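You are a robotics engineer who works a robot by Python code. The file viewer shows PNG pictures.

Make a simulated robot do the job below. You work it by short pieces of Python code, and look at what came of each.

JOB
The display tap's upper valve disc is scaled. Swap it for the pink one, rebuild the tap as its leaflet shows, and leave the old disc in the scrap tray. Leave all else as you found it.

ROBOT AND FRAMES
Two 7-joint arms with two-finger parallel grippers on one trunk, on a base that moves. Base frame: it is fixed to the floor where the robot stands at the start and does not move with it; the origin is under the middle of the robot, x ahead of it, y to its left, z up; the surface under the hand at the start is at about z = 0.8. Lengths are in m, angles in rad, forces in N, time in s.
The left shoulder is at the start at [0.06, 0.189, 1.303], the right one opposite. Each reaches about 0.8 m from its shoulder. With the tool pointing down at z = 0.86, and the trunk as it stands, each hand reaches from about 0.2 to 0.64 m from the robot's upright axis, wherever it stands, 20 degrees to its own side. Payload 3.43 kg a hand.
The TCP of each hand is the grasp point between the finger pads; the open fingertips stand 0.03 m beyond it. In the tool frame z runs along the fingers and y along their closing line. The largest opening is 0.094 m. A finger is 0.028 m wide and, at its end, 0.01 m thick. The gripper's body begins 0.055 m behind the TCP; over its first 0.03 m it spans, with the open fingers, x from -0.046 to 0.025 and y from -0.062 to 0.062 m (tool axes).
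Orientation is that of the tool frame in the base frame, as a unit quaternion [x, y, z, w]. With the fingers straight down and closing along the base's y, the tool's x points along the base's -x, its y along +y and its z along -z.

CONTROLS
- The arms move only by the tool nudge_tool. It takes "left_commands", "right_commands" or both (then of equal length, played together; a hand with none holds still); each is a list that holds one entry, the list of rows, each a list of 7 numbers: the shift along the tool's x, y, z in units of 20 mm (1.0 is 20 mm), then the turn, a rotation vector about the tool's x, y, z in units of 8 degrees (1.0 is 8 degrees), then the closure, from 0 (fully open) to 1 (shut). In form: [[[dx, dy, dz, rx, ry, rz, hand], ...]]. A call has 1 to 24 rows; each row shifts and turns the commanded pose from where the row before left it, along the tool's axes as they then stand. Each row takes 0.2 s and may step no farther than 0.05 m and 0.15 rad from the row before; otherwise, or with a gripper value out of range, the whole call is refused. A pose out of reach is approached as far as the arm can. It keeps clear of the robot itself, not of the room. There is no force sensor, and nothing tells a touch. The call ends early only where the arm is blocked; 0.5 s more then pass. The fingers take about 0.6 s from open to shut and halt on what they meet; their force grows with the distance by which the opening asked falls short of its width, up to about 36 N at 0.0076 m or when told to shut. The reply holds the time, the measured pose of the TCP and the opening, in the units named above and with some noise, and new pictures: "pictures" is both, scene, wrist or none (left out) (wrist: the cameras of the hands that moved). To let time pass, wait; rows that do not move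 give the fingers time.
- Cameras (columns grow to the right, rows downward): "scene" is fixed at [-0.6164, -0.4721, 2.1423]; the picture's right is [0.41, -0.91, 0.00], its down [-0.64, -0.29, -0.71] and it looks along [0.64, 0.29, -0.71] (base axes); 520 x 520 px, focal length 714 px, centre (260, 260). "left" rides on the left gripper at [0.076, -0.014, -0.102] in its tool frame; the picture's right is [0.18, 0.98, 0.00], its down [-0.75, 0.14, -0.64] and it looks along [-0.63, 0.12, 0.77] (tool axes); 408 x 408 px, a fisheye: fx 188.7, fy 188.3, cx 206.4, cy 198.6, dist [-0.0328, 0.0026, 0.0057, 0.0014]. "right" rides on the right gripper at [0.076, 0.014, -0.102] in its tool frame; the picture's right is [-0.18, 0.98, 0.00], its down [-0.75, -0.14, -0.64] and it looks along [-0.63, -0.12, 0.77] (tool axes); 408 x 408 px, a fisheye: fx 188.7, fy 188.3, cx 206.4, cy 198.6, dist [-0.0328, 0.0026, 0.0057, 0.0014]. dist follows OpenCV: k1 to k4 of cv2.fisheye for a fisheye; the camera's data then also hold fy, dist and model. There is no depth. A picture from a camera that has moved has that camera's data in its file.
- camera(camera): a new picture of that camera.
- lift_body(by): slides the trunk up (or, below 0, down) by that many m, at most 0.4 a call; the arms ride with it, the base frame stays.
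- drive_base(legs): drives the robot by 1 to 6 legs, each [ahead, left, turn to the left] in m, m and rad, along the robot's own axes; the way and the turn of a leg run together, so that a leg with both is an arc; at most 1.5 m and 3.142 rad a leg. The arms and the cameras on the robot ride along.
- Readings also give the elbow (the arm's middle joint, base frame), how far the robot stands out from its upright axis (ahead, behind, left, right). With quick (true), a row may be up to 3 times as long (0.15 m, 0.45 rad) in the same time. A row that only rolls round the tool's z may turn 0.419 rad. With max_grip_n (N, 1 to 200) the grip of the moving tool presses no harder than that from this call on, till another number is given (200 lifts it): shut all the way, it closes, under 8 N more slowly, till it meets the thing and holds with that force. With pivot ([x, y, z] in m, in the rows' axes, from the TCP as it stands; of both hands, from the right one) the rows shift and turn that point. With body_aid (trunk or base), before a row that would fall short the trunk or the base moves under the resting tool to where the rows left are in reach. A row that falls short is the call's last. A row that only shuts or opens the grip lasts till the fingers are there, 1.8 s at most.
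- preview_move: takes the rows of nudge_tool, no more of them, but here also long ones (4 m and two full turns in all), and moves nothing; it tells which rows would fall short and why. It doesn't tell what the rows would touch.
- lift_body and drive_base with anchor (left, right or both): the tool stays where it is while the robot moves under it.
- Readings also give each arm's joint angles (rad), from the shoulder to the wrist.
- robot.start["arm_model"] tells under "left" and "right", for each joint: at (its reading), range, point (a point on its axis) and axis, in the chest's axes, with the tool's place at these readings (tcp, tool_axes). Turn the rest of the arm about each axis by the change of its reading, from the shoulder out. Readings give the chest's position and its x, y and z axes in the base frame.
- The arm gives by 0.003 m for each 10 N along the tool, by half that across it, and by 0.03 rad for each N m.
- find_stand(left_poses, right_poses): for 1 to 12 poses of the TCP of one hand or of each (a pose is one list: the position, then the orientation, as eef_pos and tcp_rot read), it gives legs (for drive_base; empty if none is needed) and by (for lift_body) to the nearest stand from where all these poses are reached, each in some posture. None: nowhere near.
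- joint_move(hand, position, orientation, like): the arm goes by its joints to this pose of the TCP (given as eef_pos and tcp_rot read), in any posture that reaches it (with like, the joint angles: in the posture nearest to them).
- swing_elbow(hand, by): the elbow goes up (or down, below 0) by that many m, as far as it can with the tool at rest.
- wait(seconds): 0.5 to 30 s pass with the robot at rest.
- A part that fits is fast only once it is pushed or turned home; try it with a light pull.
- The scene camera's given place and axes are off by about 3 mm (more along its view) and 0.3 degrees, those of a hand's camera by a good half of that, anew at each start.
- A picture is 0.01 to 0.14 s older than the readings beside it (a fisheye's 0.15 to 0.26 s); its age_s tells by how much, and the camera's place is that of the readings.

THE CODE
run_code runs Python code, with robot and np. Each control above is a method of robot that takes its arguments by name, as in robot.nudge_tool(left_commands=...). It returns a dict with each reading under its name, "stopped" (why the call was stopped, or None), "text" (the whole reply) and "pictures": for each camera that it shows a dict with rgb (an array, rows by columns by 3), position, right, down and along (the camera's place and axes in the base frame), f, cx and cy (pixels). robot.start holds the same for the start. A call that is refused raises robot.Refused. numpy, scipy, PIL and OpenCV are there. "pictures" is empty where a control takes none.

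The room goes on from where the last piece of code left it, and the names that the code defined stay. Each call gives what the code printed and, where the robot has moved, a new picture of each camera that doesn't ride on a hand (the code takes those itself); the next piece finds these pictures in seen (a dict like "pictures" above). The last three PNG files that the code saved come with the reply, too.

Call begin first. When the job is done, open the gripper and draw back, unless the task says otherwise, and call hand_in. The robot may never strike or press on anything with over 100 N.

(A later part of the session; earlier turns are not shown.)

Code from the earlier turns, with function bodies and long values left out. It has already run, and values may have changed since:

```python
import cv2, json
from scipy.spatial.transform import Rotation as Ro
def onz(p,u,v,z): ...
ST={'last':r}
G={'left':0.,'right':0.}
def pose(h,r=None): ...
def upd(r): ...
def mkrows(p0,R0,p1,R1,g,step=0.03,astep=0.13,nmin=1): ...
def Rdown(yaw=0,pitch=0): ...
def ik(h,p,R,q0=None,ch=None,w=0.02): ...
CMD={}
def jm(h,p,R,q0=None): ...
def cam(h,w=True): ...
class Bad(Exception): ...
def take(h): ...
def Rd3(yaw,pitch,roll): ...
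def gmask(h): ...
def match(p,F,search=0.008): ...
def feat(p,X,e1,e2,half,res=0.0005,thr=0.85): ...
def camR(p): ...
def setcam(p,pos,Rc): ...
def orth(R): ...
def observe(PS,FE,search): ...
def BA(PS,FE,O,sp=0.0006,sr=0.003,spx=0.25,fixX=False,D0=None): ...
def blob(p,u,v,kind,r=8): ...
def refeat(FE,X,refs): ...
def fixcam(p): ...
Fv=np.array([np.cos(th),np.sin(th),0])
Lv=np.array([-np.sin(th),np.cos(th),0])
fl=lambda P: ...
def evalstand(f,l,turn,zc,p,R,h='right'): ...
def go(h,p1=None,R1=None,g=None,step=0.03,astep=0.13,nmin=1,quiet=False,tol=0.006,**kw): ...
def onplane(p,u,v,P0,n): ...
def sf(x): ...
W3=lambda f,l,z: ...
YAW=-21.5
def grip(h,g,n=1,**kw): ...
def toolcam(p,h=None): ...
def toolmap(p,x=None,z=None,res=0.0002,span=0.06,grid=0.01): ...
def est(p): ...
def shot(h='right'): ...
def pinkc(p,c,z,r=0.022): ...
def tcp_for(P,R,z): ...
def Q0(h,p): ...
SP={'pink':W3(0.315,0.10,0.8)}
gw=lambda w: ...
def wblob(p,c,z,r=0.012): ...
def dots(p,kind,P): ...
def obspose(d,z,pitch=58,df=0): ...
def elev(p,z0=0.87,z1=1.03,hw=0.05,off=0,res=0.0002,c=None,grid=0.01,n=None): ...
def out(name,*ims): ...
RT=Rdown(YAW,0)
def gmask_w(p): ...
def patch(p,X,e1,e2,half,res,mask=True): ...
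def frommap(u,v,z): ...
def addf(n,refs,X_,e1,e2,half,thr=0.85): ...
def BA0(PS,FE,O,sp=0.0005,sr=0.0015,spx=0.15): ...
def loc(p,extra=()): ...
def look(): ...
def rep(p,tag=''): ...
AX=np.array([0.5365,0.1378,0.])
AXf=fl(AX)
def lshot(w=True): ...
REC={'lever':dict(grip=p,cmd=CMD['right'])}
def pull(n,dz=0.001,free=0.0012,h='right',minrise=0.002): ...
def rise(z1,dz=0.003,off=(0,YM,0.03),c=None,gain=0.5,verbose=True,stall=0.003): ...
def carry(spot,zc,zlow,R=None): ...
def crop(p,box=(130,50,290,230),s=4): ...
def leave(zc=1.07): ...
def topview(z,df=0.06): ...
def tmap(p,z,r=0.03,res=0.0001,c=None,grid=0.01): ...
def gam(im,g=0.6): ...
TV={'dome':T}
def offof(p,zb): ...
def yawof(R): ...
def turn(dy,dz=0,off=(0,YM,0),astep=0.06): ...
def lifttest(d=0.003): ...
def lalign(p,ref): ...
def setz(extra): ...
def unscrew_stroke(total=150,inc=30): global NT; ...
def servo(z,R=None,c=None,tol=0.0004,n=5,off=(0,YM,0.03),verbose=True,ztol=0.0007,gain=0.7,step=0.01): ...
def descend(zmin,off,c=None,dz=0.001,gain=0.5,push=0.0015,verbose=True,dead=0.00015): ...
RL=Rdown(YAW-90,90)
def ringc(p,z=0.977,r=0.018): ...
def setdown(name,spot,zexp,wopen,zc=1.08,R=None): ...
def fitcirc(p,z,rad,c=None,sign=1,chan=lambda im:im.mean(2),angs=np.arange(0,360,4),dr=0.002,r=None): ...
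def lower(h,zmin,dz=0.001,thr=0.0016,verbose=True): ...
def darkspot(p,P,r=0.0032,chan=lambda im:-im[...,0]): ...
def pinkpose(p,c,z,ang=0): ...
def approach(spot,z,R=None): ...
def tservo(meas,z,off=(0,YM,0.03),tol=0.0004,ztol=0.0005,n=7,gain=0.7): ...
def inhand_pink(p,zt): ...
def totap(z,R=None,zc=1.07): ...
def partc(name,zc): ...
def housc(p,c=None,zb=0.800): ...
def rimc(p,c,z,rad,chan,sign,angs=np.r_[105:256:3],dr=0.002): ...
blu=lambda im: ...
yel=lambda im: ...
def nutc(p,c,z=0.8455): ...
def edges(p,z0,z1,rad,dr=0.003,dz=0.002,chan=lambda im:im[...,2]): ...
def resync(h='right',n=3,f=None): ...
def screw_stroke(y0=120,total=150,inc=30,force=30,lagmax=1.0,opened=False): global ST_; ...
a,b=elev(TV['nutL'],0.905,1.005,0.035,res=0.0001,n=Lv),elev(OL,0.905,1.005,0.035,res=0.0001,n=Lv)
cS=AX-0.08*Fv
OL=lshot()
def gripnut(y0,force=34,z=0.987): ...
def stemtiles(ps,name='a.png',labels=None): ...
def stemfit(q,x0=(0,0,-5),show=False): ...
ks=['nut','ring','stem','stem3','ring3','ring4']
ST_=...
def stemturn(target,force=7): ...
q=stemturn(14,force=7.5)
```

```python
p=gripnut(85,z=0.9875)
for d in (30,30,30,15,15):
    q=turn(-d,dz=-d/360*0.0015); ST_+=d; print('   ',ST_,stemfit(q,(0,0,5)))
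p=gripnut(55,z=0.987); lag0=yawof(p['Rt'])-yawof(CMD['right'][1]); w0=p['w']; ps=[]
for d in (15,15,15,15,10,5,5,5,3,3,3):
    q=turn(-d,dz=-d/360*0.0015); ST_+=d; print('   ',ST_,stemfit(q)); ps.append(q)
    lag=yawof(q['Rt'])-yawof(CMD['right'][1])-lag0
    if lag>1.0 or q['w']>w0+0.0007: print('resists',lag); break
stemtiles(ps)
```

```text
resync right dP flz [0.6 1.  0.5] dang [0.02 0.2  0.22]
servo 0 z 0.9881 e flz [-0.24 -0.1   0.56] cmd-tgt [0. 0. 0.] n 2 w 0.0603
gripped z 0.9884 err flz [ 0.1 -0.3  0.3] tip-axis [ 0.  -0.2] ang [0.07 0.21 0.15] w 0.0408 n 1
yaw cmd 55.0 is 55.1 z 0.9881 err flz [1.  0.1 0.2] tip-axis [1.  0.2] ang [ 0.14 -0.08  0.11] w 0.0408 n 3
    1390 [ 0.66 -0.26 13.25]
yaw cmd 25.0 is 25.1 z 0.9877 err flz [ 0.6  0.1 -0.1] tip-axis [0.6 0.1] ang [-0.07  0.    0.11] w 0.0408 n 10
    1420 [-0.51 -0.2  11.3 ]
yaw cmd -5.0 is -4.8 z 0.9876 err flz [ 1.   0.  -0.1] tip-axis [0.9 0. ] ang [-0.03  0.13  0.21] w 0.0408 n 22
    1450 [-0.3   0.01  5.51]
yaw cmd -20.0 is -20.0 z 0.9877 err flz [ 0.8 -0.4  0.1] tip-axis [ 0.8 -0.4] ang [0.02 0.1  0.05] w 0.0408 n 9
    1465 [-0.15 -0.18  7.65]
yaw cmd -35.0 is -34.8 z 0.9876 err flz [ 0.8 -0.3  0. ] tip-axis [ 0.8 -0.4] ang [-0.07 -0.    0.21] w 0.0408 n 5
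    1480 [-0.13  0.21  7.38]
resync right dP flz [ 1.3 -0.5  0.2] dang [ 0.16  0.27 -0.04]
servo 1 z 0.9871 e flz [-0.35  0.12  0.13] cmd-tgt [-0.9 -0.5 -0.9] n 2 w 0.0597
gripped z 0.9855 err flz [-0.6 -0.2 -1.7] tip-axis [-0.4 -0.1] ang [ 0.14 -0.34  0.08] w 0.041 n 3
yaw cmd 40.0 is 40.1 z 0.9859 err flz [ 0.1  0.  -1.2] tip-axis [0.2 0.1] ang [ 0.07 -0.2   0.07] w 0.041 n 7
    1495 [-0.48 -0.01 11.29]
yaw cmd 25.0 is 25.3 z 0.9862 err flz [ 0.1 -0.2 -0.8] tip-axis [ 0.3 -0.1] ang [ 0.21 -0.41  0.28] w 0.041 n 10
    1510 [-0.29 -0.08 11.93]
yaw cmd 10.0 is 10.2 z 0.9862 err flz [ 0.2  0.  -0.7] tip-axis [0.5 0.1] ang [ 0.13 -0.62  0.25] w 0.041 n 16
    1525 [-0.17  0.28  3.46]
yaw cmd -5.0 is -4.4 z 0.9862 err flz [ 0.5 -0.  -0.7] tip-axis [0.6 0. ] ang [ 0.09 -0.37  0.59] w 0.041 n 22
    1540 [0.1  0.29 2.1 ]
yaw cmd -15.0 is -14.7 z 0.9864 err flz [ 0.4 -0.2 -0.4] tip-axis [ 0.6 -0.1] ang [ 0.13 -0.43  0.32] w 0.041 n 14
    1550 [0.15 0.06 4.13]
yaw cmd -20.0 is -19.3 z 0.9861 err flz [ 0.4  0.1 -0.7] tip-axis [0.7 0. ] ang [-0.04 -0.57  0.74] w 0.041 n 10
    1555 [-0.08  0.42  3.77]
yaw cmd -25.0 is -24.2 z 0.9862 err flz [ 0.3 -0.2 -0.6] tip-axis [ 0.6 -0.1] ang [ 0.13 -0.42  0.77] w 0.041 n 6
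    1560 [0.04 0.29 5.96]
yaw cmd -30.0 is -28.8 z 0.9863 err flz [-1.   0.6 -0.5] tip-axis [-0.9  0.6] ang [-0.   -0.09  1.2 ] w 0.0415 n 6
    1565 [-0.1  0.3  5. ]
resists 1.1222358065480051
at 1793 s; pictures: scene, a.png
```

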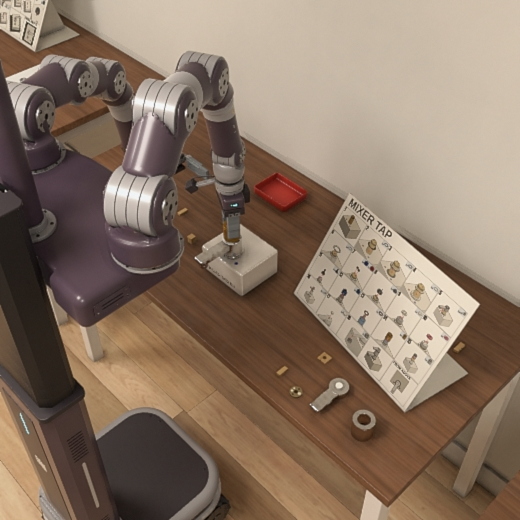

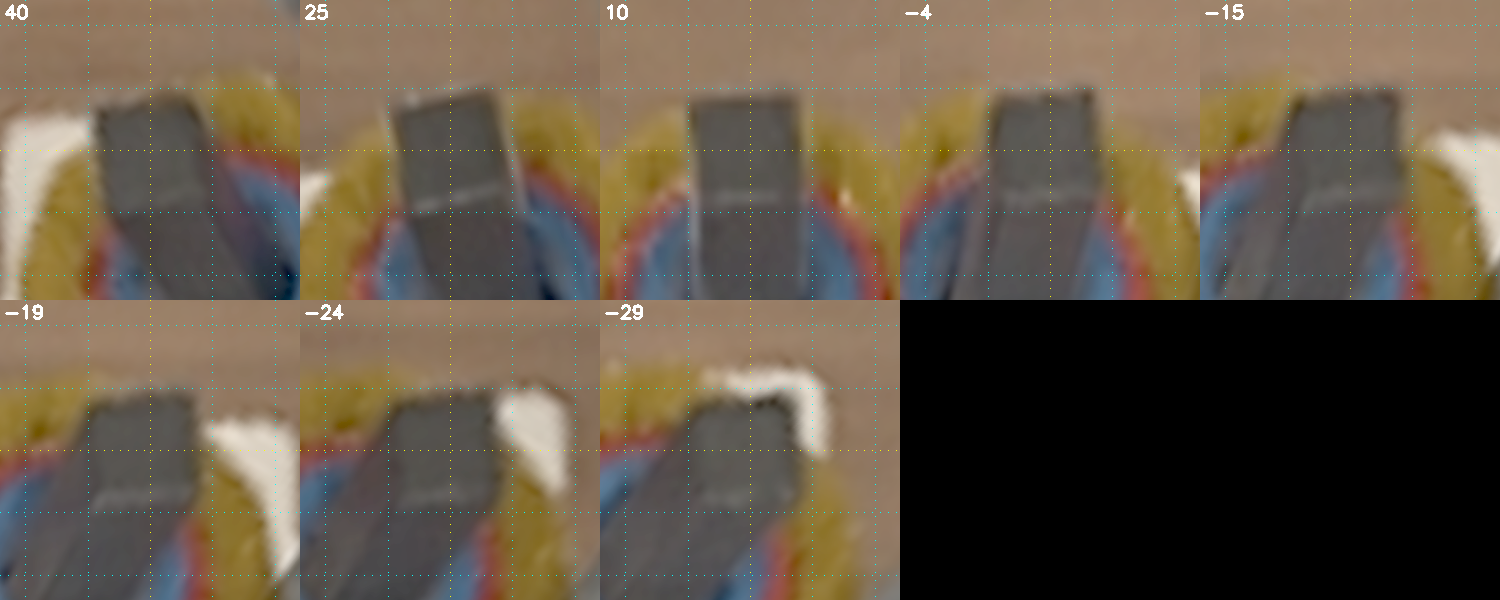

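```python
q=turn(-2.5); ST_+=2.5
go('right',None,Rdown(yawof(q['Rt'])+0.6),quiet=True,tol=0.02)
grip('right',gw(0.060)); resync(n=2)
go('right',tcp_for(AX,RT,0.989),RT,quiet=True,tol=0.008); q=look(); print(stemfit(q))
go('right',tcp_for(AX,RT,1.04),RT,quiet=True,step=0.015,tol=0.008); resync(n=2)
pt=topview(1.038)
out('a.png',gam(tmap(pt,0.922,0.07,0.00025,c=AX-0.05*Fv),0.8),gam(tmap(pt,0.977,0.028,0.0001),0.7),gam(tmap(pt,0.9945,0.011,0.00004,grid=0.005),0.5))
```

```text
yaw cmd -32.5 is -31.2 z 0.9861 err flz [-0.8  0.7 -0.6] tip-axis [-0.8  0.7] ang [-0.11 -0.1   1.27] w 0.0414 n 6
resync right dP flz [-0.3  0.9 -0.3] dang [-0.12 -0.01  0.06]
[-0.31  0.15  1.81]
resync right dP flz [-0.9 -1.1  0.1] dang [ 0.03 -0.01 -0.08]
at 1801 s; pictures: scene, a.png
```

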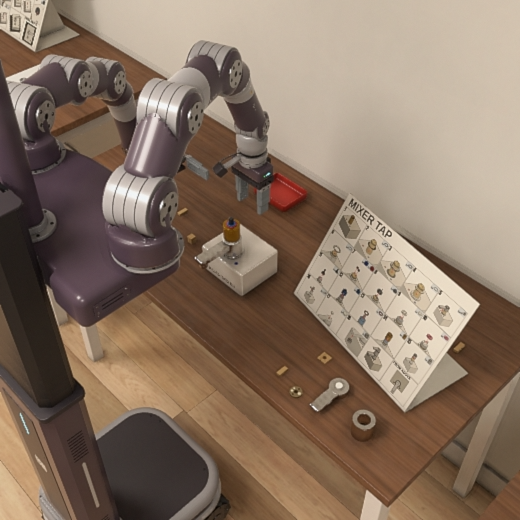

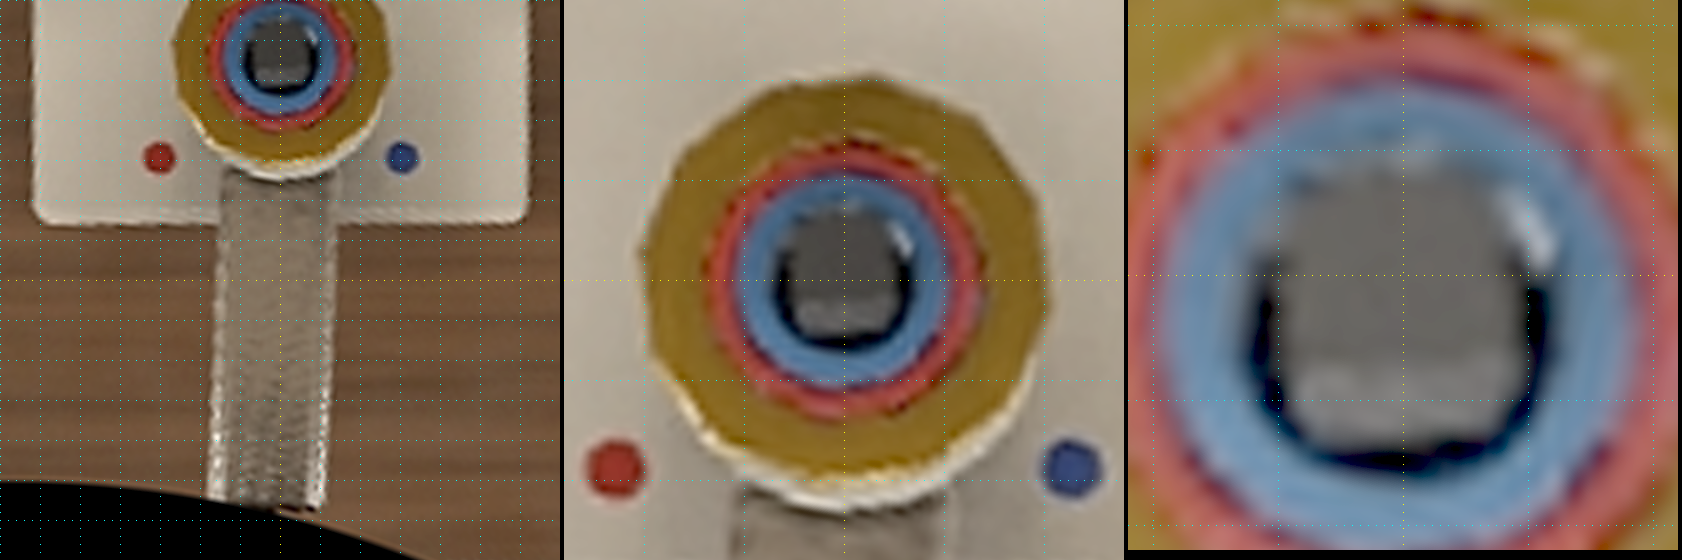

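```python
def nutang(q):
    im=tmap(q,0.9755,0.026,0.0001,grid=0).astype(np.float32); yel_=cv2.GaussianBlur(im[...,2],(0,0),2)
    th=np.radians(np.arange(-110,110,1.0)); rr=np.arange(0.018,0.024,0.00005)
    F=rr[None]*np.cos(th)[:,None]; L=rr[None]*np.sin(th)[:,None]
    s=cv2.remap(yel_,((0.026-L)/0.0001).astype(np.float32),((0.026-F)/0.0001).astype(np.float32),cv2.INTER_LINEAR)
    d=np.gradient(s,axis=1); w=np.clip(d-0.5*d.max(1,keepdims=True),0,None); r=(w*rr).sum(1)/w.sum(1)
    A=np.c_[np.ones_like(th),np.cos(th),np.sin(th),np.cos(12*th),np.sin(12*th)]; x=np.linalg.lstsq(A,r,rcond=None)[0]
    return round(np.degrees(np.arctan2(x[4],x[3]))/12,1),(x[:3]*1000).round(2)
print('corner start',nutang(TV['nut']),'now',nutang(pt))
c0=nutang(pt)[0]
p=gripnut(c0+15,force=36,z=0.985); lag0=yawof(p['Rt'])-yawof(CMD['right'][1]); w0=p['w']
for k in range(7):
    q=turn(-3)
    lag=yawof(q['Rt'])-yawof(CMD['right'][1])-lag0
    if lag>1.3 or q['w']>w0+0.0006: print('resists',lag); break
go('right',None,Rdown(yawof(q['Rt'])+0.6),quiet=True,tol=0.02)
grip('right',gw(0.060)); resync(n=2)
go('right',tcp_for(AX,RT,0.989),RT,quiet=True,tol=0.008); q=look(); print(stemfit(q))
go('right',tcp_for(AX,RT,1.04),RT,quiet=True,step=0.015,tol=0.008); resync(n=2)
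pt=topview(1.038); print('corner now',nutang(pt))
out('a.png',gam(tmap(pt,0.922,0.07,0.00025,c=AX-0.05*Fv),0.8),gam(tmap(pt,0.977,0.028,0.0001),0.7),gam(tmap(pt,0.9945,0.011,0.00004,grid=0.005),0.5))
```

```text
corner start (np.float64(-0.2), array([20.57,  0.39, -0.07])) now (np.float64(-8.6), array([20.54,  0.17, -0.11]))
resync right dP flz [ 0.7  0.2 -0.3] dang [ 0.06 -0.31 -0.1 ]
servo 0 z 0.9850 e flz [-0.16  0.25 -0.04] cmd-tgt [0. 0. 0.] n 18 w 0.0597
gripped z 0.9849 err flz [ 0.1 -0.  -0.1] tip-axis [ 0.  -0.1] ang [-0.12  0.08  0.34] w 0.0406 n 18
yaw cmd 3.4 is 5.2 z 0.9849 err flz [ 0.5 -0.1 -0. ] tip-axis [ 0.4 -0.2] ang [-0.09  0.17  1.8 ] w 0.041 n 18
resists 1.4669576843125842
resync right dP flz [ 1.   0.4 -0.9] dang [-0.12  0.32  0.02]
[-0.02  0.14  2.73]
resync right dP flz [-0.1 -0.7  0.8] dang [ 0.38 -0.16  0.2 ]
corner now (np.float64(-8.2), array([20.52,  0.33, -0.  ]))
at 1815 s; pictures: scene, a.png
```

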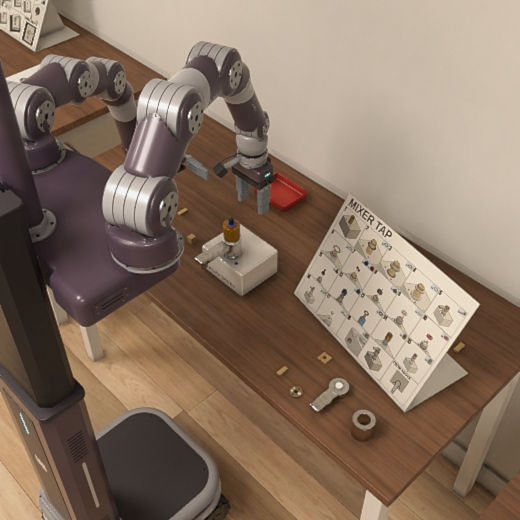

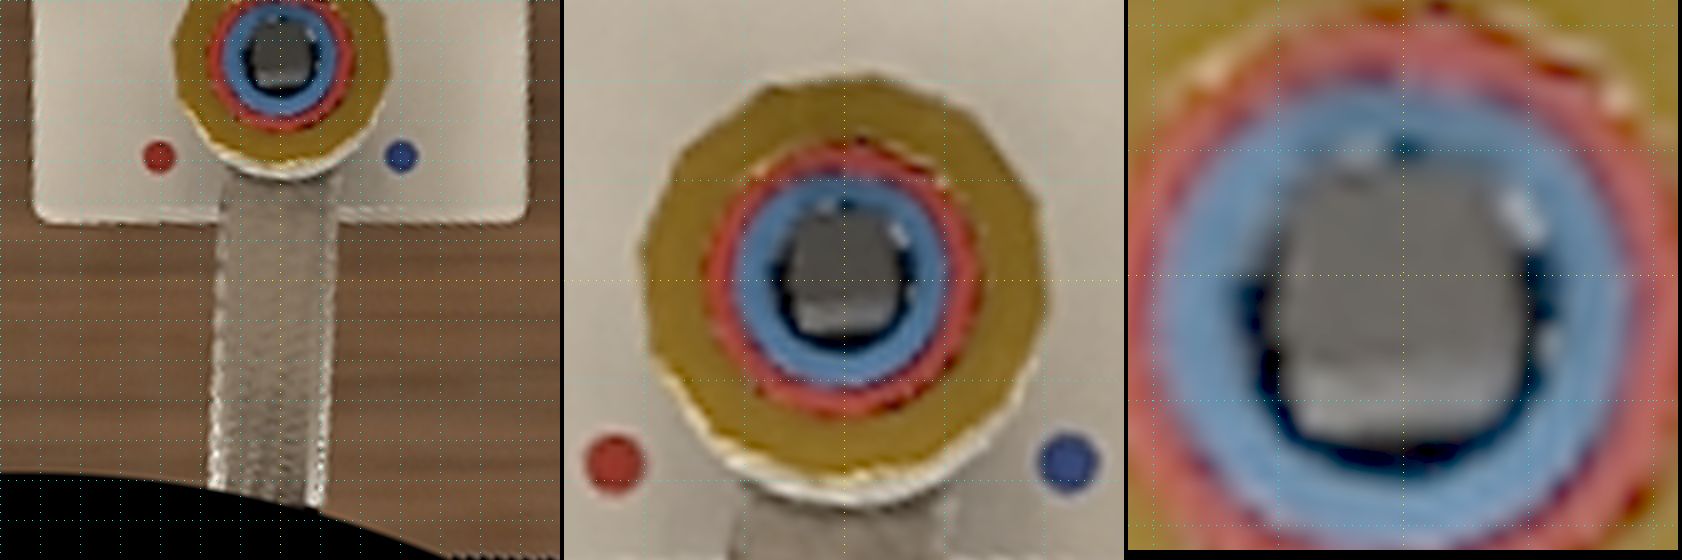

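```python
grip('right',gw(0.060))
go('right',tcp_for(cS,RT,1.045),RT,quiet=True,tol=0.008); resync(n=2)
go('right',tcp_for(cS,RT,0.965),RT,quiet=True,step=0.015,tol=0.008)
p=servo(0.939,RT,c=cS,tol=0.0006,n=3)
grip('right',gw(0.040),max_grip_n=7); print(grip('right',gw(0.026),max_grip_n=7))
grip('right',gw(0.066)); go('right',tcp_for(cS,RT,1.06),RT,quiet=True,step=0.015,tol=0.008); resync(n=2)
print({k:fl(v).round(4) for k,v in SP.items()})
for k in ('grip','held','down','rel'): print(k,fl(REC['dome'][k]['P']).round(4),REC['dome'][k]['w'],yawof(REC['dome'][k]['Rt'])-YAW)
print(REC['dome']['off'],REC['dome']['wopen'])
approach(SP['dome'],0.90); resync(n=2,f=shot); p=shot()
out('a.png',cv2.resize(p['rgb'],None,fx=2,fy=2,interpolation=cv2.INTER_CUBIC),gam(tmap(p,0.850,0.04,0.00012,c=partc('dome',0.85)),0.8))
```

```text
resync right dP flz [0.7 0.2 0.1] dang [-0.37 -0.15  0.24]
servo 1 z 0.9386 e flz [-0.56  0.09 -0.39] cmd-tgt [1.1 0.6 1.2] n 16 w 0.0598
0.0298
resync right dP flz [-0.9 -0.   0.3] dang [ 0.14  0.22 -0.36]
{'pink': array([0.315, 0.1  , 0.8  ]), 'lever': array([ 0.375, -0.11 ,  0.8  ]), 'dome': array([ 0.33 , -0.215,  0.8  ]), 'nut': array([0.42, 0.08, 0.8 ]), 'hous': array([0.415, 0.17 , 0.8  ]), 'stem': array([0.315, 0.185, 0.8  ]), 'old': array([ 0.3  , -0.045,  0.8  ])}
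grip [0.4482 0.3241 0.9901] 0.0478 -0.021154180227501485
held [0.4474 0.3238 1.0609] 0.0478 -0.01071503530557294
down [ 0.3298 -0.2133  0.8584] 0.0478 0.05023310417727345
rel [ 0.33   -0.2131  0.8557] 0.0656 -0.009347601983360931
[-0.0007  0.0008  0.0581] 0.066
resync right dP flz [-0.1  1.6  1.3] dang [ 0.1  -0.28  0.24]
at 1838 s; pictures: scene, a.png
```

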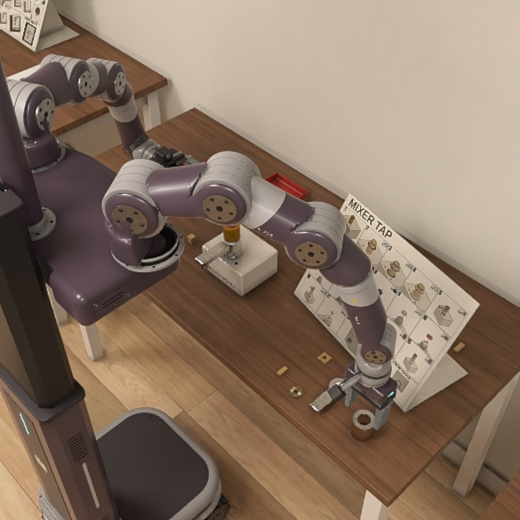

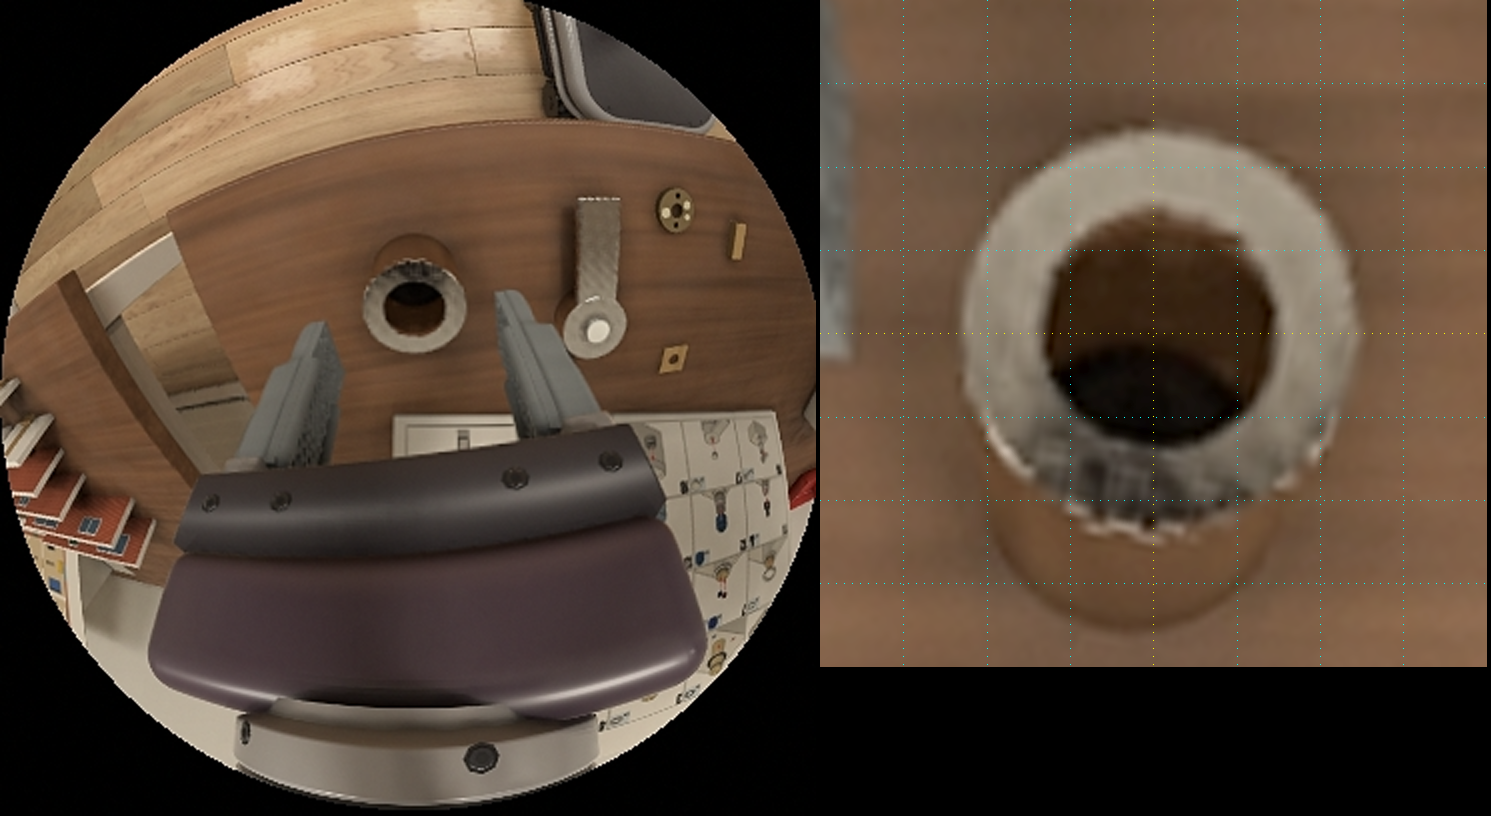

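```python
cD=partc('dome',0.85)
def domec(p,c=None): return rimc(p,cD if c is None else c,0.850,0.0238,lambda im:im[...,2],-1,angs=np.r_[-110:111:3],dr=0.0025)
cD=domec(p); print(fl(cD))
go('right',tcp_for(cD,RT,0.875),RT,quiet=True,step=0.012,tol=0.008); p=shot(); cD=domec(p); print(fl(cD))
go('right',tcp_for(cD,RT,0.8585),RT,quiet=True,step=0.008,tol=0.008)
p=tservo(domec,0.858)
w=grip('right',1.0,max_grip_n=20); p=shot(); pg=p; print(w,fl(p['P']))
c=domec(p); oD=p['Rt'].T@(c-p['P']); print('in hand',oD)
go('right',CMD['right'][0]+[0,0,0.02],quiet=True,step=0.006,tol=0.008); ph=shot(); print(ph['w'])
out('a.png',*[cv2.resize(q['rgb'][110:260,130:290],None,fx=3.3,fy=3.3,interpolation=cv2.INTER_CUBIC) for q in (REC['dome']['held'],pg,ph)])
```

```text
[ 0.33   -0.2133  0.85  ]
[ 0.3305 -0.2132  0.85  ]
tservo 6 z 0.8578 e flz [ 0.23  0.32 -0.24] cmd-P [-1.4  0.9  1.5]
0.0474 [ 0.3309 -0.2128  0.8571]
in hand [0.0011 0.0008 0.0071]
0.0475
at 1850 s; pictures: scene, a.png
```

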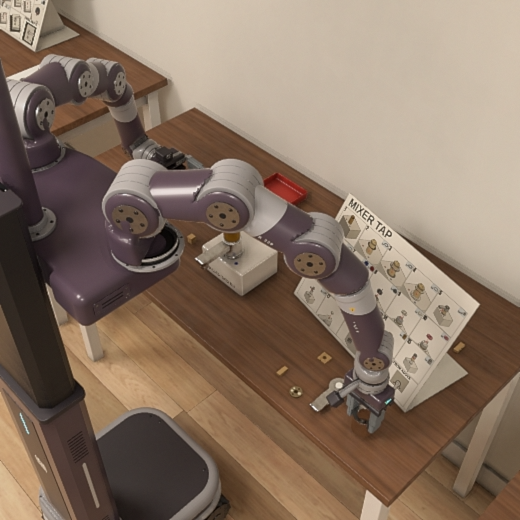

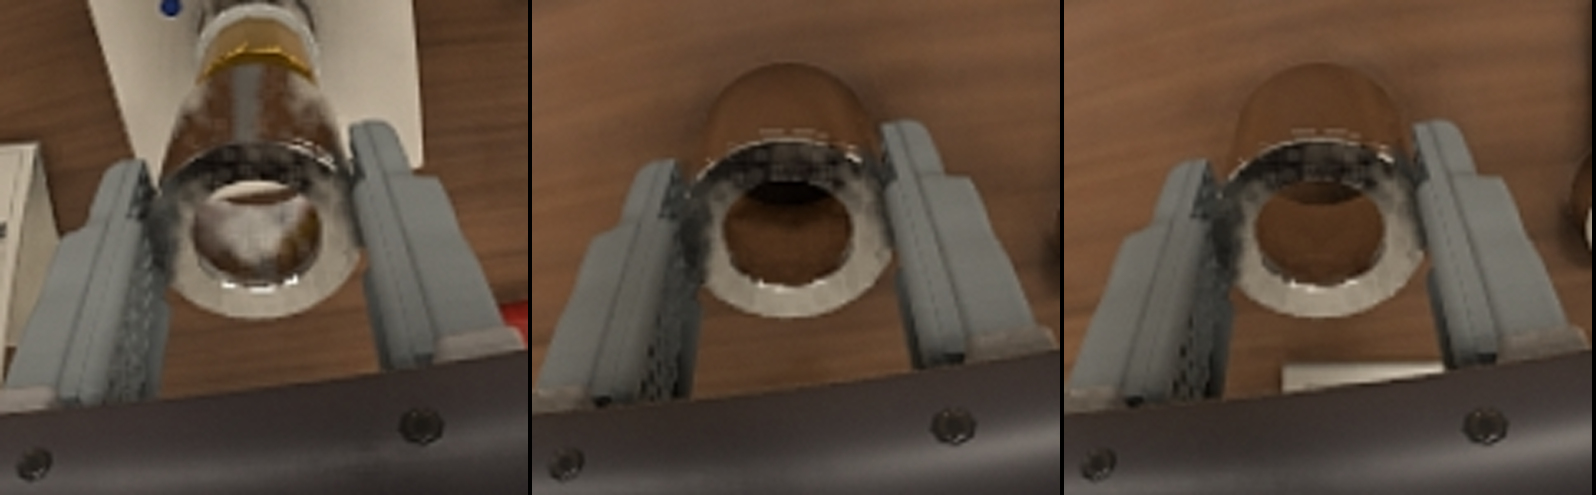

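```python
totap(1.075,zc=1.075); resync(n=2)
resync('left'); go('left',W3(AXf[0],AXf[1]+0.12,1.016),RL,tol=0.008)
p=servo(1.056,RT)
p=servo(1.040,RT,step=0.006); OL=lshot()
print(edges(OL,0.986,1.006,0.024).round(3)); print(edges(OL,0.945,0.970,0.0205).round(3))
out('a.png',cv2.resize(p['rgb'][90:270,120:300],None,fx=4,fy=4,interpolation=cv2.INTER_CUBIC),gam(elev(OL,0.925,1.045,0.04,res=0.00015,n=Lv),0.8))
```

```text
right at [0.4367 0.0058 1.0716] err [ 2.2 -5.8 -3.4] ang [ 0.06  0.34 -0.29] w 0.0001 j6 0.19
Traceback (most recent call last):
  File "code143", line 1, in <module>
    totap(1.075,zc=1.075); resync(n=2)
    ~~~~~^^^^^^^^^^^^^^^^
  File "code89", line 5, in totap
    go('right',W3(0.40,0.17,zc),R,quiet=True); go('right',tcp_for(AX,R,zc),quiet=True,tol=0.008)
    ~~^^^^^^^^^^^^^^^^^^^^^^^^^^^^^^^^^^^^^^^
  File "code25", line 18, in go
    if np.linalg.norm(p-p1)>tol: raise Bad('off target')
                                 ^^^^^^^^^^^^^^^^^^^^^^^
Bad: off target
at 1857 s; pictures: scene
```

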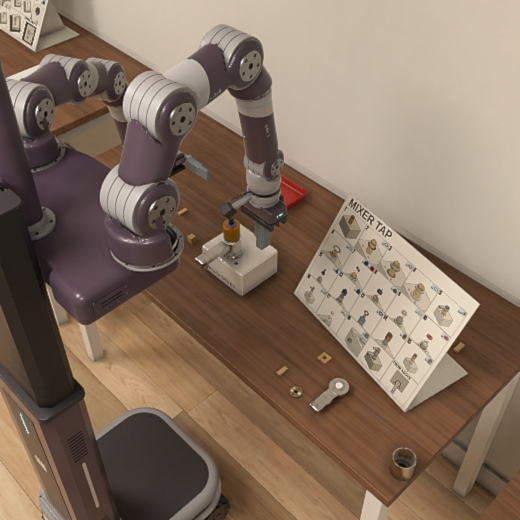

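```python
s1=robot.camera(camera='scene')['pictures']['scene']; upd(robot.wait(seconds=1.0)); s2=robot.camera(camera='scene')['pictures']['scene']
try: print(fl(onz(s2,(403,456),0.85)),fl(onz(s2,(403,471),0.80)), 'old place', fl(onz(s2,(364,419),0.85)))
except Exception as e: print(e)
resync(n=2,f=shot); p=shot()
out('a.png',*[cv2.resize(q['rgb'][340:520,260:460],None,fx=4,fy=4,interpolation=cv2.INTER_CUBIC) for q in (s1,s2)])
out('b.png',cv2.resize(p['rgb'],None,fx=2.5,fy=2.5,interpolation=cv2.INTER_CUBIC))
print(ST['last']['text'])
```

```text
onz() missing 1 required positional argument: 'z'
resync right dP flz [ 3.9 -4.3 -3.3] dang [-0.03  0.25 -0.21]
time_s: 1859.1
left_eef_pos: [0.5992, 0.3001, 1.0164]
left_tcp_rot: [-0.585, -0.396, 0.586, -0.396]
left_gripper_width: 0.0934
left_joint angles: [0.461, 1.716, 0.147, 1.014, -2.032, -1.695, 0.236]
left_elbow: [0.5699, 0.4794, 1.2693]
right_eef_pos: [0.4367, 0.0059, 1.0716]
right_tcp_rot: [0.188, 0.982, 0.0, -0.003]
right_gripper_width: 0.0001
right_joint angles: [-0.063, 0.426, 0.794, 1.733, 0.003, 0.19, 0.073]
right_elbow: [0.3552, 0.0321, 1.5367]
trunk travel left (down, up): [-0.945, 0.045]
robot x, y, heading: [0.1502, 0.2974, -0.357]
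stands out: [0.483, 0.256, 0.407, 0.258]
chest position: [0.1515, 0.2969, 1.3703]
chest axes: [[0.9341, -0.357, -0.0019], [0.357, 0.9341, -0.0006], [0.002, -0.0001, 1.0]]
at 1859 s; pictures: scene, a.png, b.png
```

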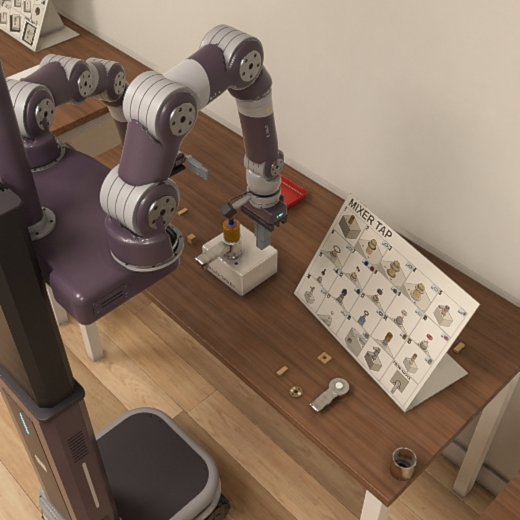

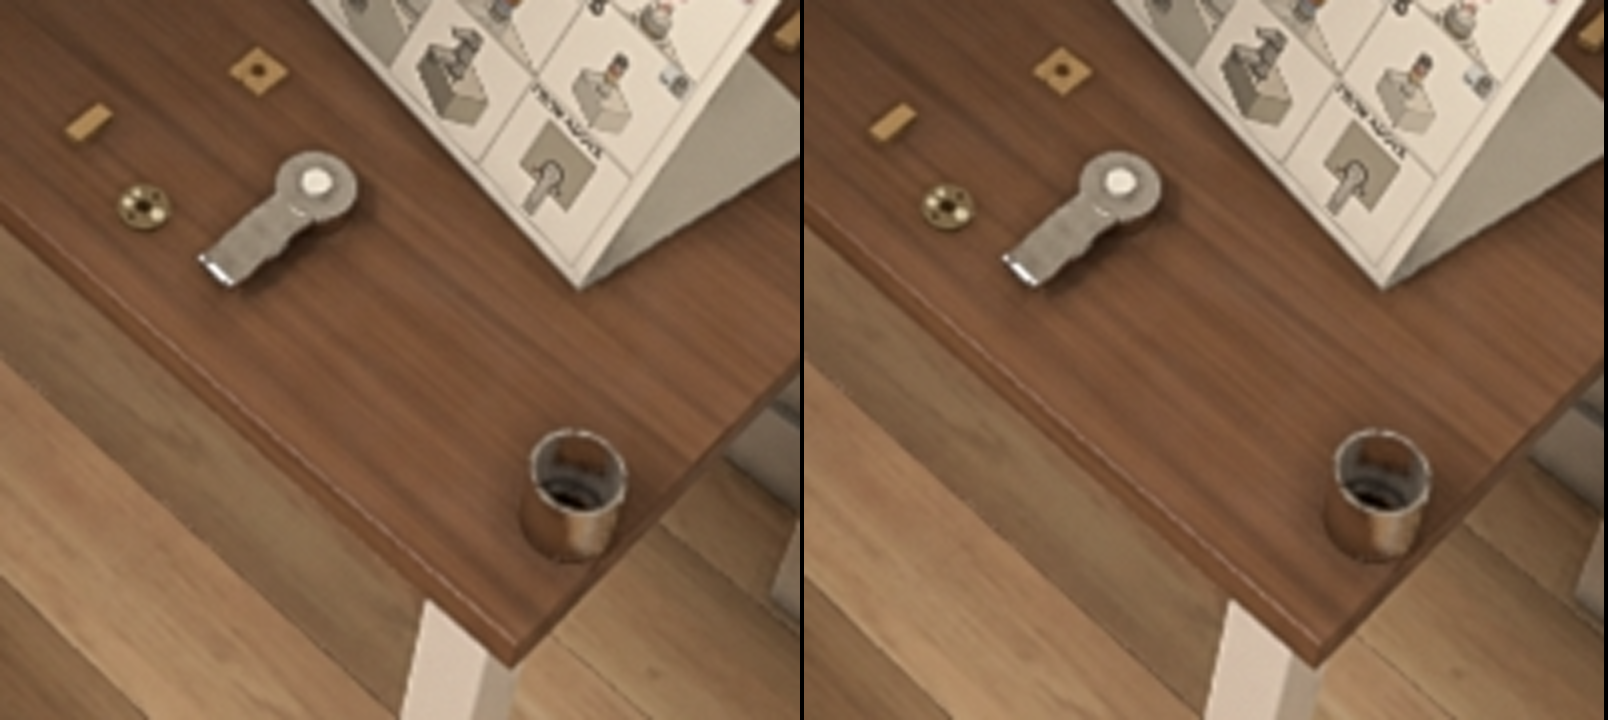

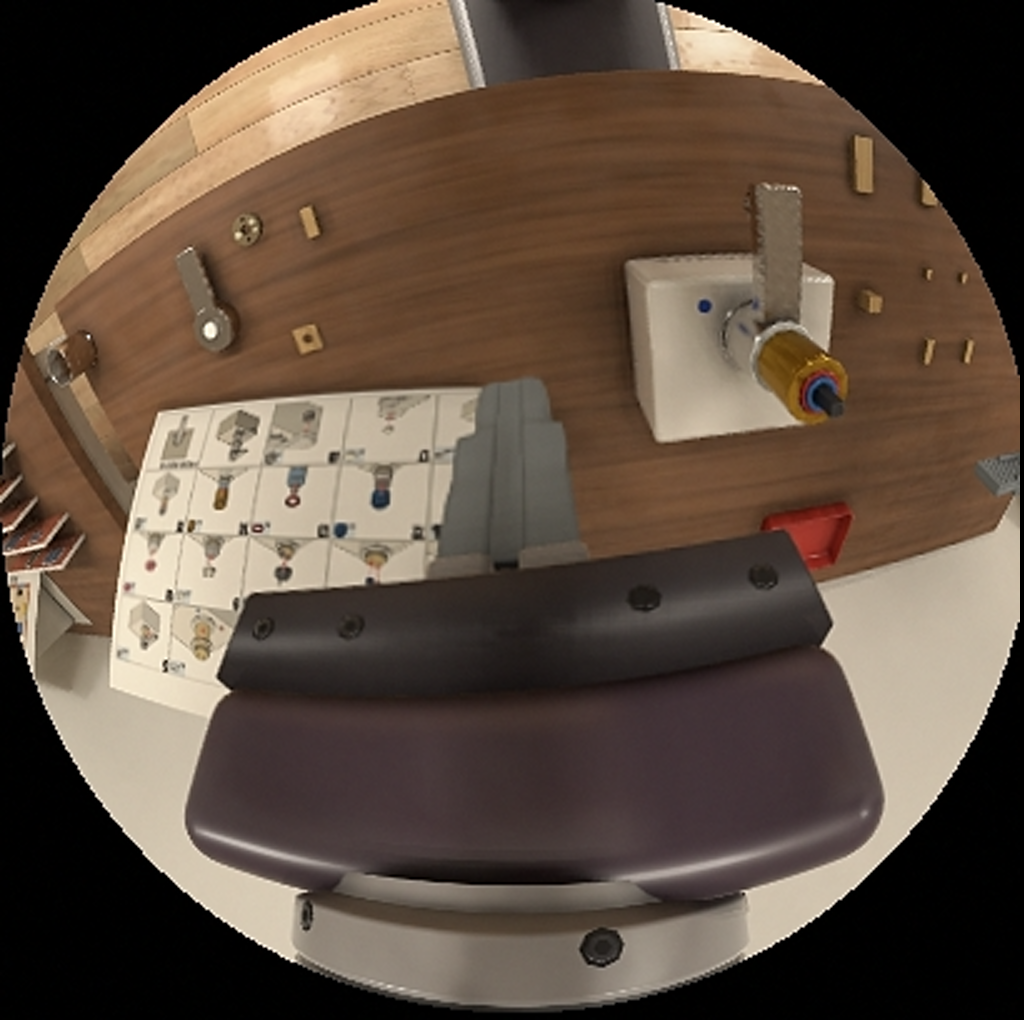

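```python
sc=s2
try: sc=fixcam(s2)
except Exception as e: print('fixcam',e)
cs=fl(onz(s2,404.5,457.5,0.85)); co=fl(onz(s2,364,419,0.85)); print(cs,co,'->',cs-co+np.array([0.3305,-0.2132,0.85]))
print('corner',fl(onz(s2,388,503,0.80)),'edge',fl(onz(s2,450,441,0.80)))
```

```text
[ 0.3155 -0.3408  0.85  ] [ 0.3257 -0.2267  0.85  ] -> [ 0.3203 -0.3273  0.85  ]
corner [ 0.24   -0.3675  0.8   ] edge [ 0.4434 -0.3713  0.8   ]
at 1859 s; pictures: none, as the robot has not moved
```

```python
cU=W3(0.320,-0.327,0.85)
grip('right',gw(0.082))
for z in (0.93,0.84):
    rows=mkrows(*CMD['right'],tcp_for(cU,RT,z),RT,G['right'],0.2,0.5,10)
    print(z,robot.preview_move(right_commands=[rows])['text'])
    print(ik('right',tcp_for(cU,RT,z),RT,Q0('right',cU),w=0.003))
```

```text
0.93 every row is in reach
(array([ 1.1295,  1.6678, -0.0415,  0.7764,  0.0003,  0.7383, -1.1196]), np.float64(2.6488513035790945e-05))
0.84 right hand would fall short: row 10 (row 10: the arm is stretched; short by 0.023 m and 0.0 rad; the last pose is in reach with the trunk moved by -0.15 m; with body_aid the robot looks for a place from which the rows are in reach)
(array([ 1.1294,  2.1376, -0.215 ,  0.3425,  0.0003,  0.8233, -1.1195]), np.float64(0.16394333439762152))
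at 1860 s; pictures: scene
```

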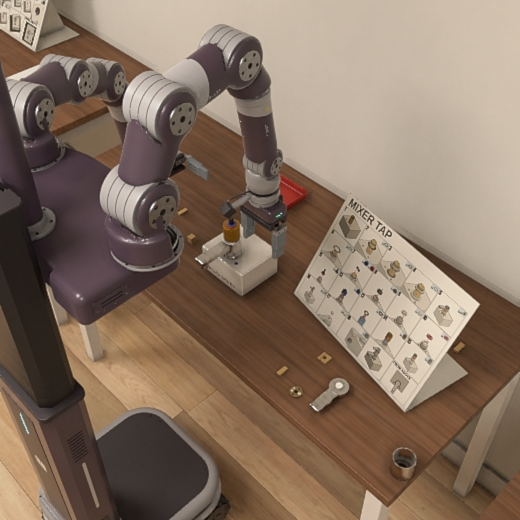

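```python
resync('left'); go('left',W3(AXf[0],AXf[1]+0.20,1.13),RL,tol=0.01)
go('right',W3(0.38,0.10,1.08),RT,tol=0.01)
r=upd(robot.lift_body(by=-0.08)); print(r['stopped'],r['chest position'])
resync('left'); resync(f=shot)
for z in (0.93,0.84):
    rows=mkrows(*CMD['right'],tcp_for(cU,RT,z),RT,G['right'],0.2,0.5,10)
    print(z,robot.preview_move(right_commands=[rows])['text'])
go('right',W3(0.33,-0.20,0.96),RT,tol=0.01); resync(n=2,f=shot)
go('right',tcp_for(cU,RT,0.925),RT,tol=0.01); resync(n=2,f=shot); p=shot()
out('a.png',cv2.resize(p['rgb'],None,fx=2,fy=2,interpolation=cv2.INTER_CUBIC),gam(tmap(p,0.850,0.04,0.00012,c=cU),0.8))
```

```text
resync left dP flz [-1.4 -1.5  0.4] dang [-0.18 -0.   -0.32]
left at [0.6121 0.3235 1.1309] err [ 2.3 -0.4  0.9] ang [0.07 0.05 0.12] w 0.0934 j6 -1.702
right at [ 0.3937 -0.0425  1.0823] err [3.5 3.7 2.3] ang [-0.18 -0.32 -0.18] w 0.0817 j6 0.143
None [0.1509, 0.296, 1.2947]
resync left dP flz [  2.5   0.  -79.7] dang [-0.04  0.03 -0.05]
resync right dP flz [  1.6   4.  -77. ] dang [-0.15 -0.26 -0.18]
0.93 every row is in reach
0.84 every row is in reach
right at [ 0.236  -0.3069  0.9595] err [ 2.3  0.1 -0.5] ang [ 0.07 -0.25  0.3 ] w 0.0817 j6 0.421
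resync right dP flz [2.1 2.3 0.4] dang [ 0.01 -0.11  0.27]
right at [ 0.1766 -0.4213  0.9206] err [-1.   0.9 -4.4] ang [ 0.18 -0.27  0.41] w 0.0817 j6 0.757
resync right dP flz [-1.3  0.4 -3.7] dang [ 0.08 -0.19  0.26]
at 1875 s; pictures: scene, a.png
```

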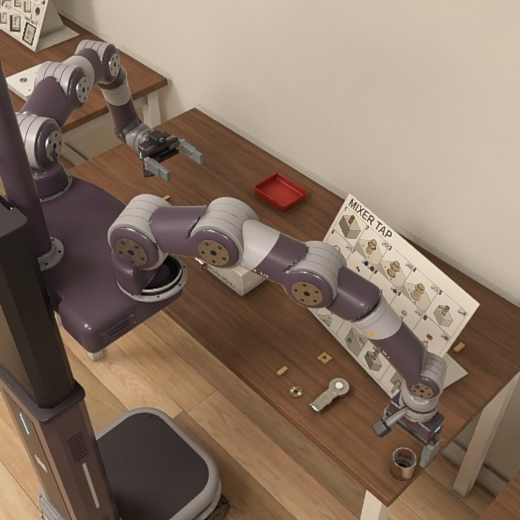

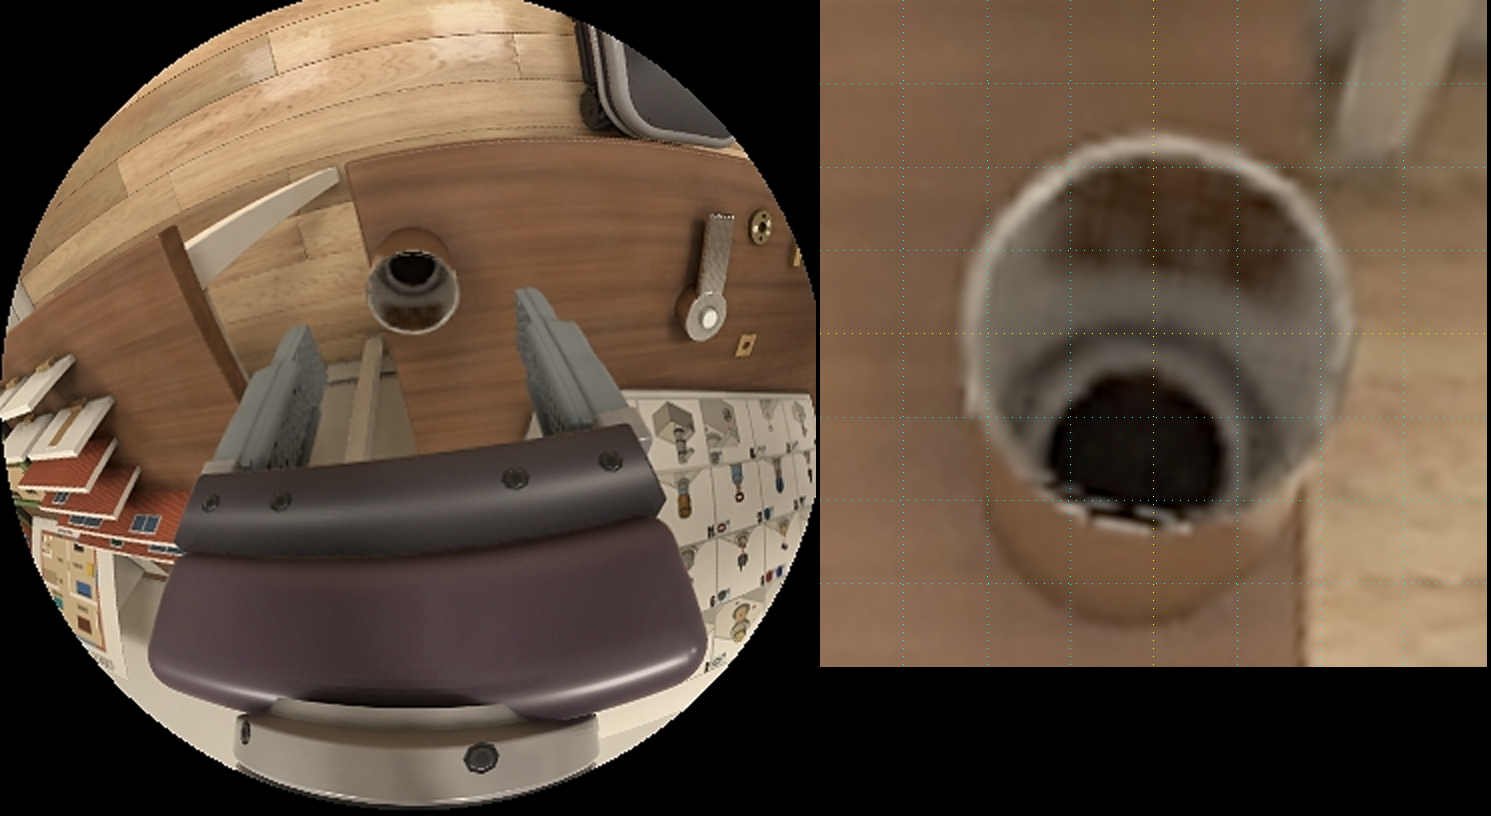

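```python
def domeU(p): return rimc(p,cU,0.850,0.0238,lambda im:im[...,2],-1,angs=np.r_[-100:101:3],dr=0.0025)
cU=domeU(p); print(fl(cU))
go('right',tcp_for(cU,RT,0.89),RT,quiet=True,step=0.012,tol=0.008); resync(n=2,f=shot); p=shot(); cU=domeU(p); print(fl(cU))
go('right',tcp_for(cU,RT,0.865),RT,quiet=True,step=0.008,tol=0.008); resync(n=2,f=shot); p=shot(); cU=domeU(p); print(fl(cU))
go('right',tcp_for(cU,RT,0.842),RT,quiet=True,step=0.008,tol=0.008); resync(n=2,f=shot)
p=tservo(lambda q:cU,0.840,tol=0.0006,n=5); print(fl(domeU(p)))
out('a.png',cv2.resize(p['rgb'][100:280,120:300],None,fx=4,fy=4,interpolation=cv2.INTER_CUBIC),gam(tmap(p,0.850,0.04,0.00012,c=cU),0.8))
```

```text
[ 0.3199 -0.3277  0.85  ]
resync right dP flz [-0.3 -1.8  0.7] dang [-0.18  0.26  0.  ]
[ 0.3205 -0.3279  0.85  ]
resync right dP flz [ 0.1 -0.9  1.6] dang [ 0.26 -0.08 -0.06]
[ 0.3208 -0.3274  0.85  ]
resync right dP flz [ 0.2 -0.5 -1.7] dang [-0.34  0.07 -0.04]
tservo 4 z 0.8393 e flz [ 0.19 -0.26 -0.7 ] cmd-P [-0.2 -0.5 -1.4]
[ 0.3204 -0.3273  0.85  ]
at 1887 s; pictures: scene, a.png
```

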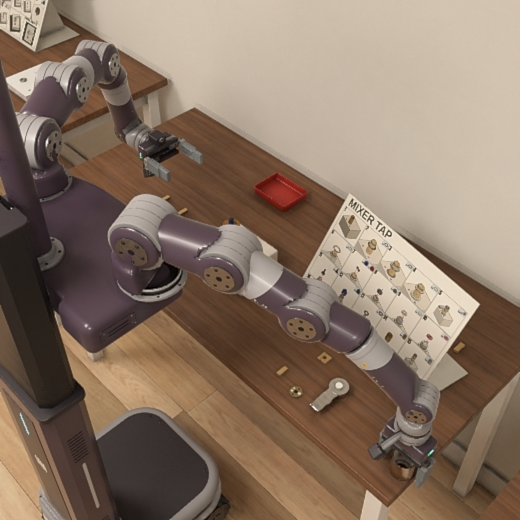

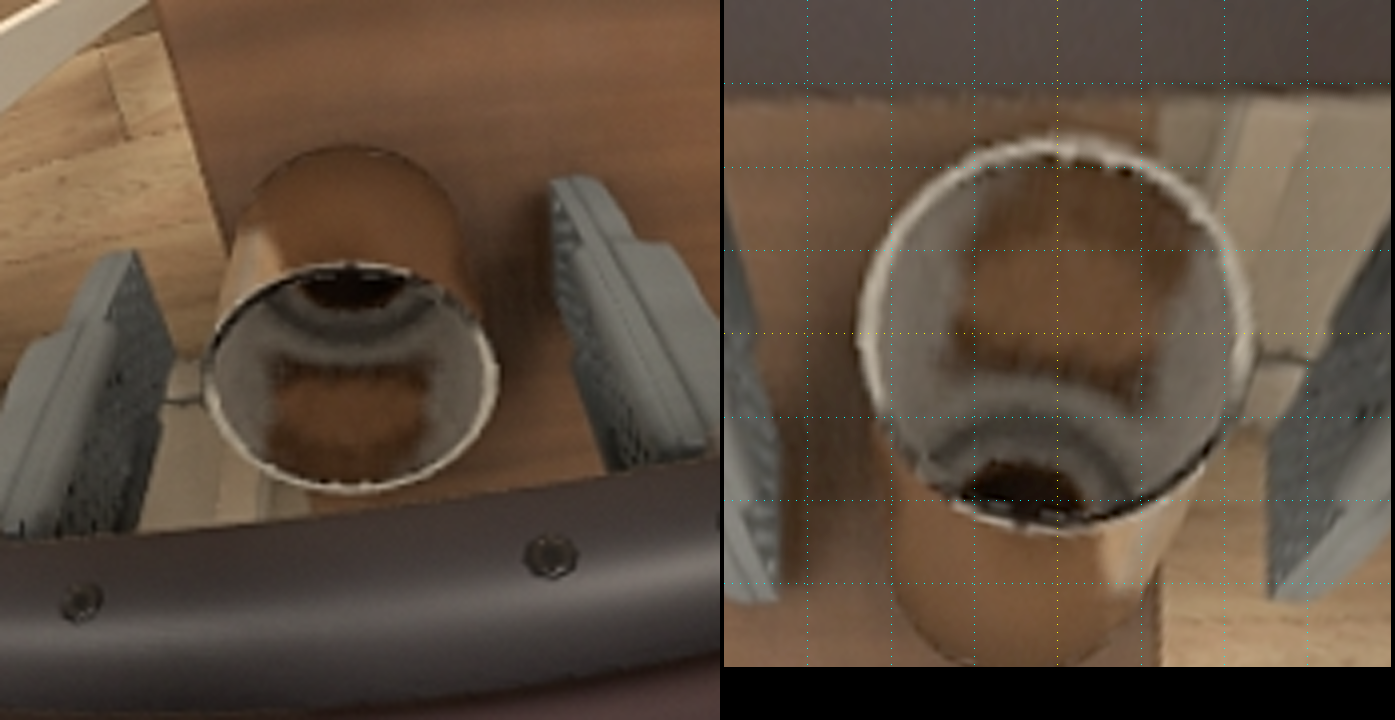

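```python
def held(w0=0.047,tol=0.003):
    w=ST['last']['right_gripper_width']
    if abs(w-w0)>tol: raise Bad('lost it: w %.4f'%w)
    return w
def slow(p1,R1=None,seg=0.03,step=0.008,aseg=0.3,astep=0.08,w0=0.047):
    p0,R0_=CMD['right']; p1=np.array(p1,float); R1=R0_ if R1 is None else R1
    dv=Ro.from_matrix(R1@R0_.T).as_rotvec(); n=int(max(1,np.ceil(np.linalg.norm(p1-p0)/seg),np.ceil(np.linalg.norm(dv)/aseg))); ws=[]
    for i in range(1,n+1):
        go('right',p0+(p1-p0)*i/n,Ro.from_rotvec(dv*i/n).as_matrix()@R0_,quiet=True,step=step,astep=astep,tol=0.009); ws.append(held(w0))
    print('  at',fl(pose('right')[0]).round(4),'w',ws)
grip('right',gw(0.056)); w=grip('right',1.0,max_grip_n=14); p1=shot(); print(w)
slow(CMD['right'][0]+[0,0,0.007])
slow(CMD['right'][0]+W3(0.012,0.10,0))
p2=shot(); upd(robot.wait(seconds=3)); p3=shot(); print(held())
def inhand(*ps,name='a.png'): out(name,*[cv2.resize(q['rgb'][110:260,130:290],None,fx=3.3,fy=3.3,interpolation=cv2.INTER_CUBIC) for q in ps])
inhand(p1,p2,p3)
```

```text
0.047
  at [ 0.3215 -0.3277  0.8464] w [0.047]
  at [ 0.3316 -0.2264  0.8469] w [0.047, 0.047, 0.047, 0.047]
0.047
at 1900 s; pictures: scene, a.png
```

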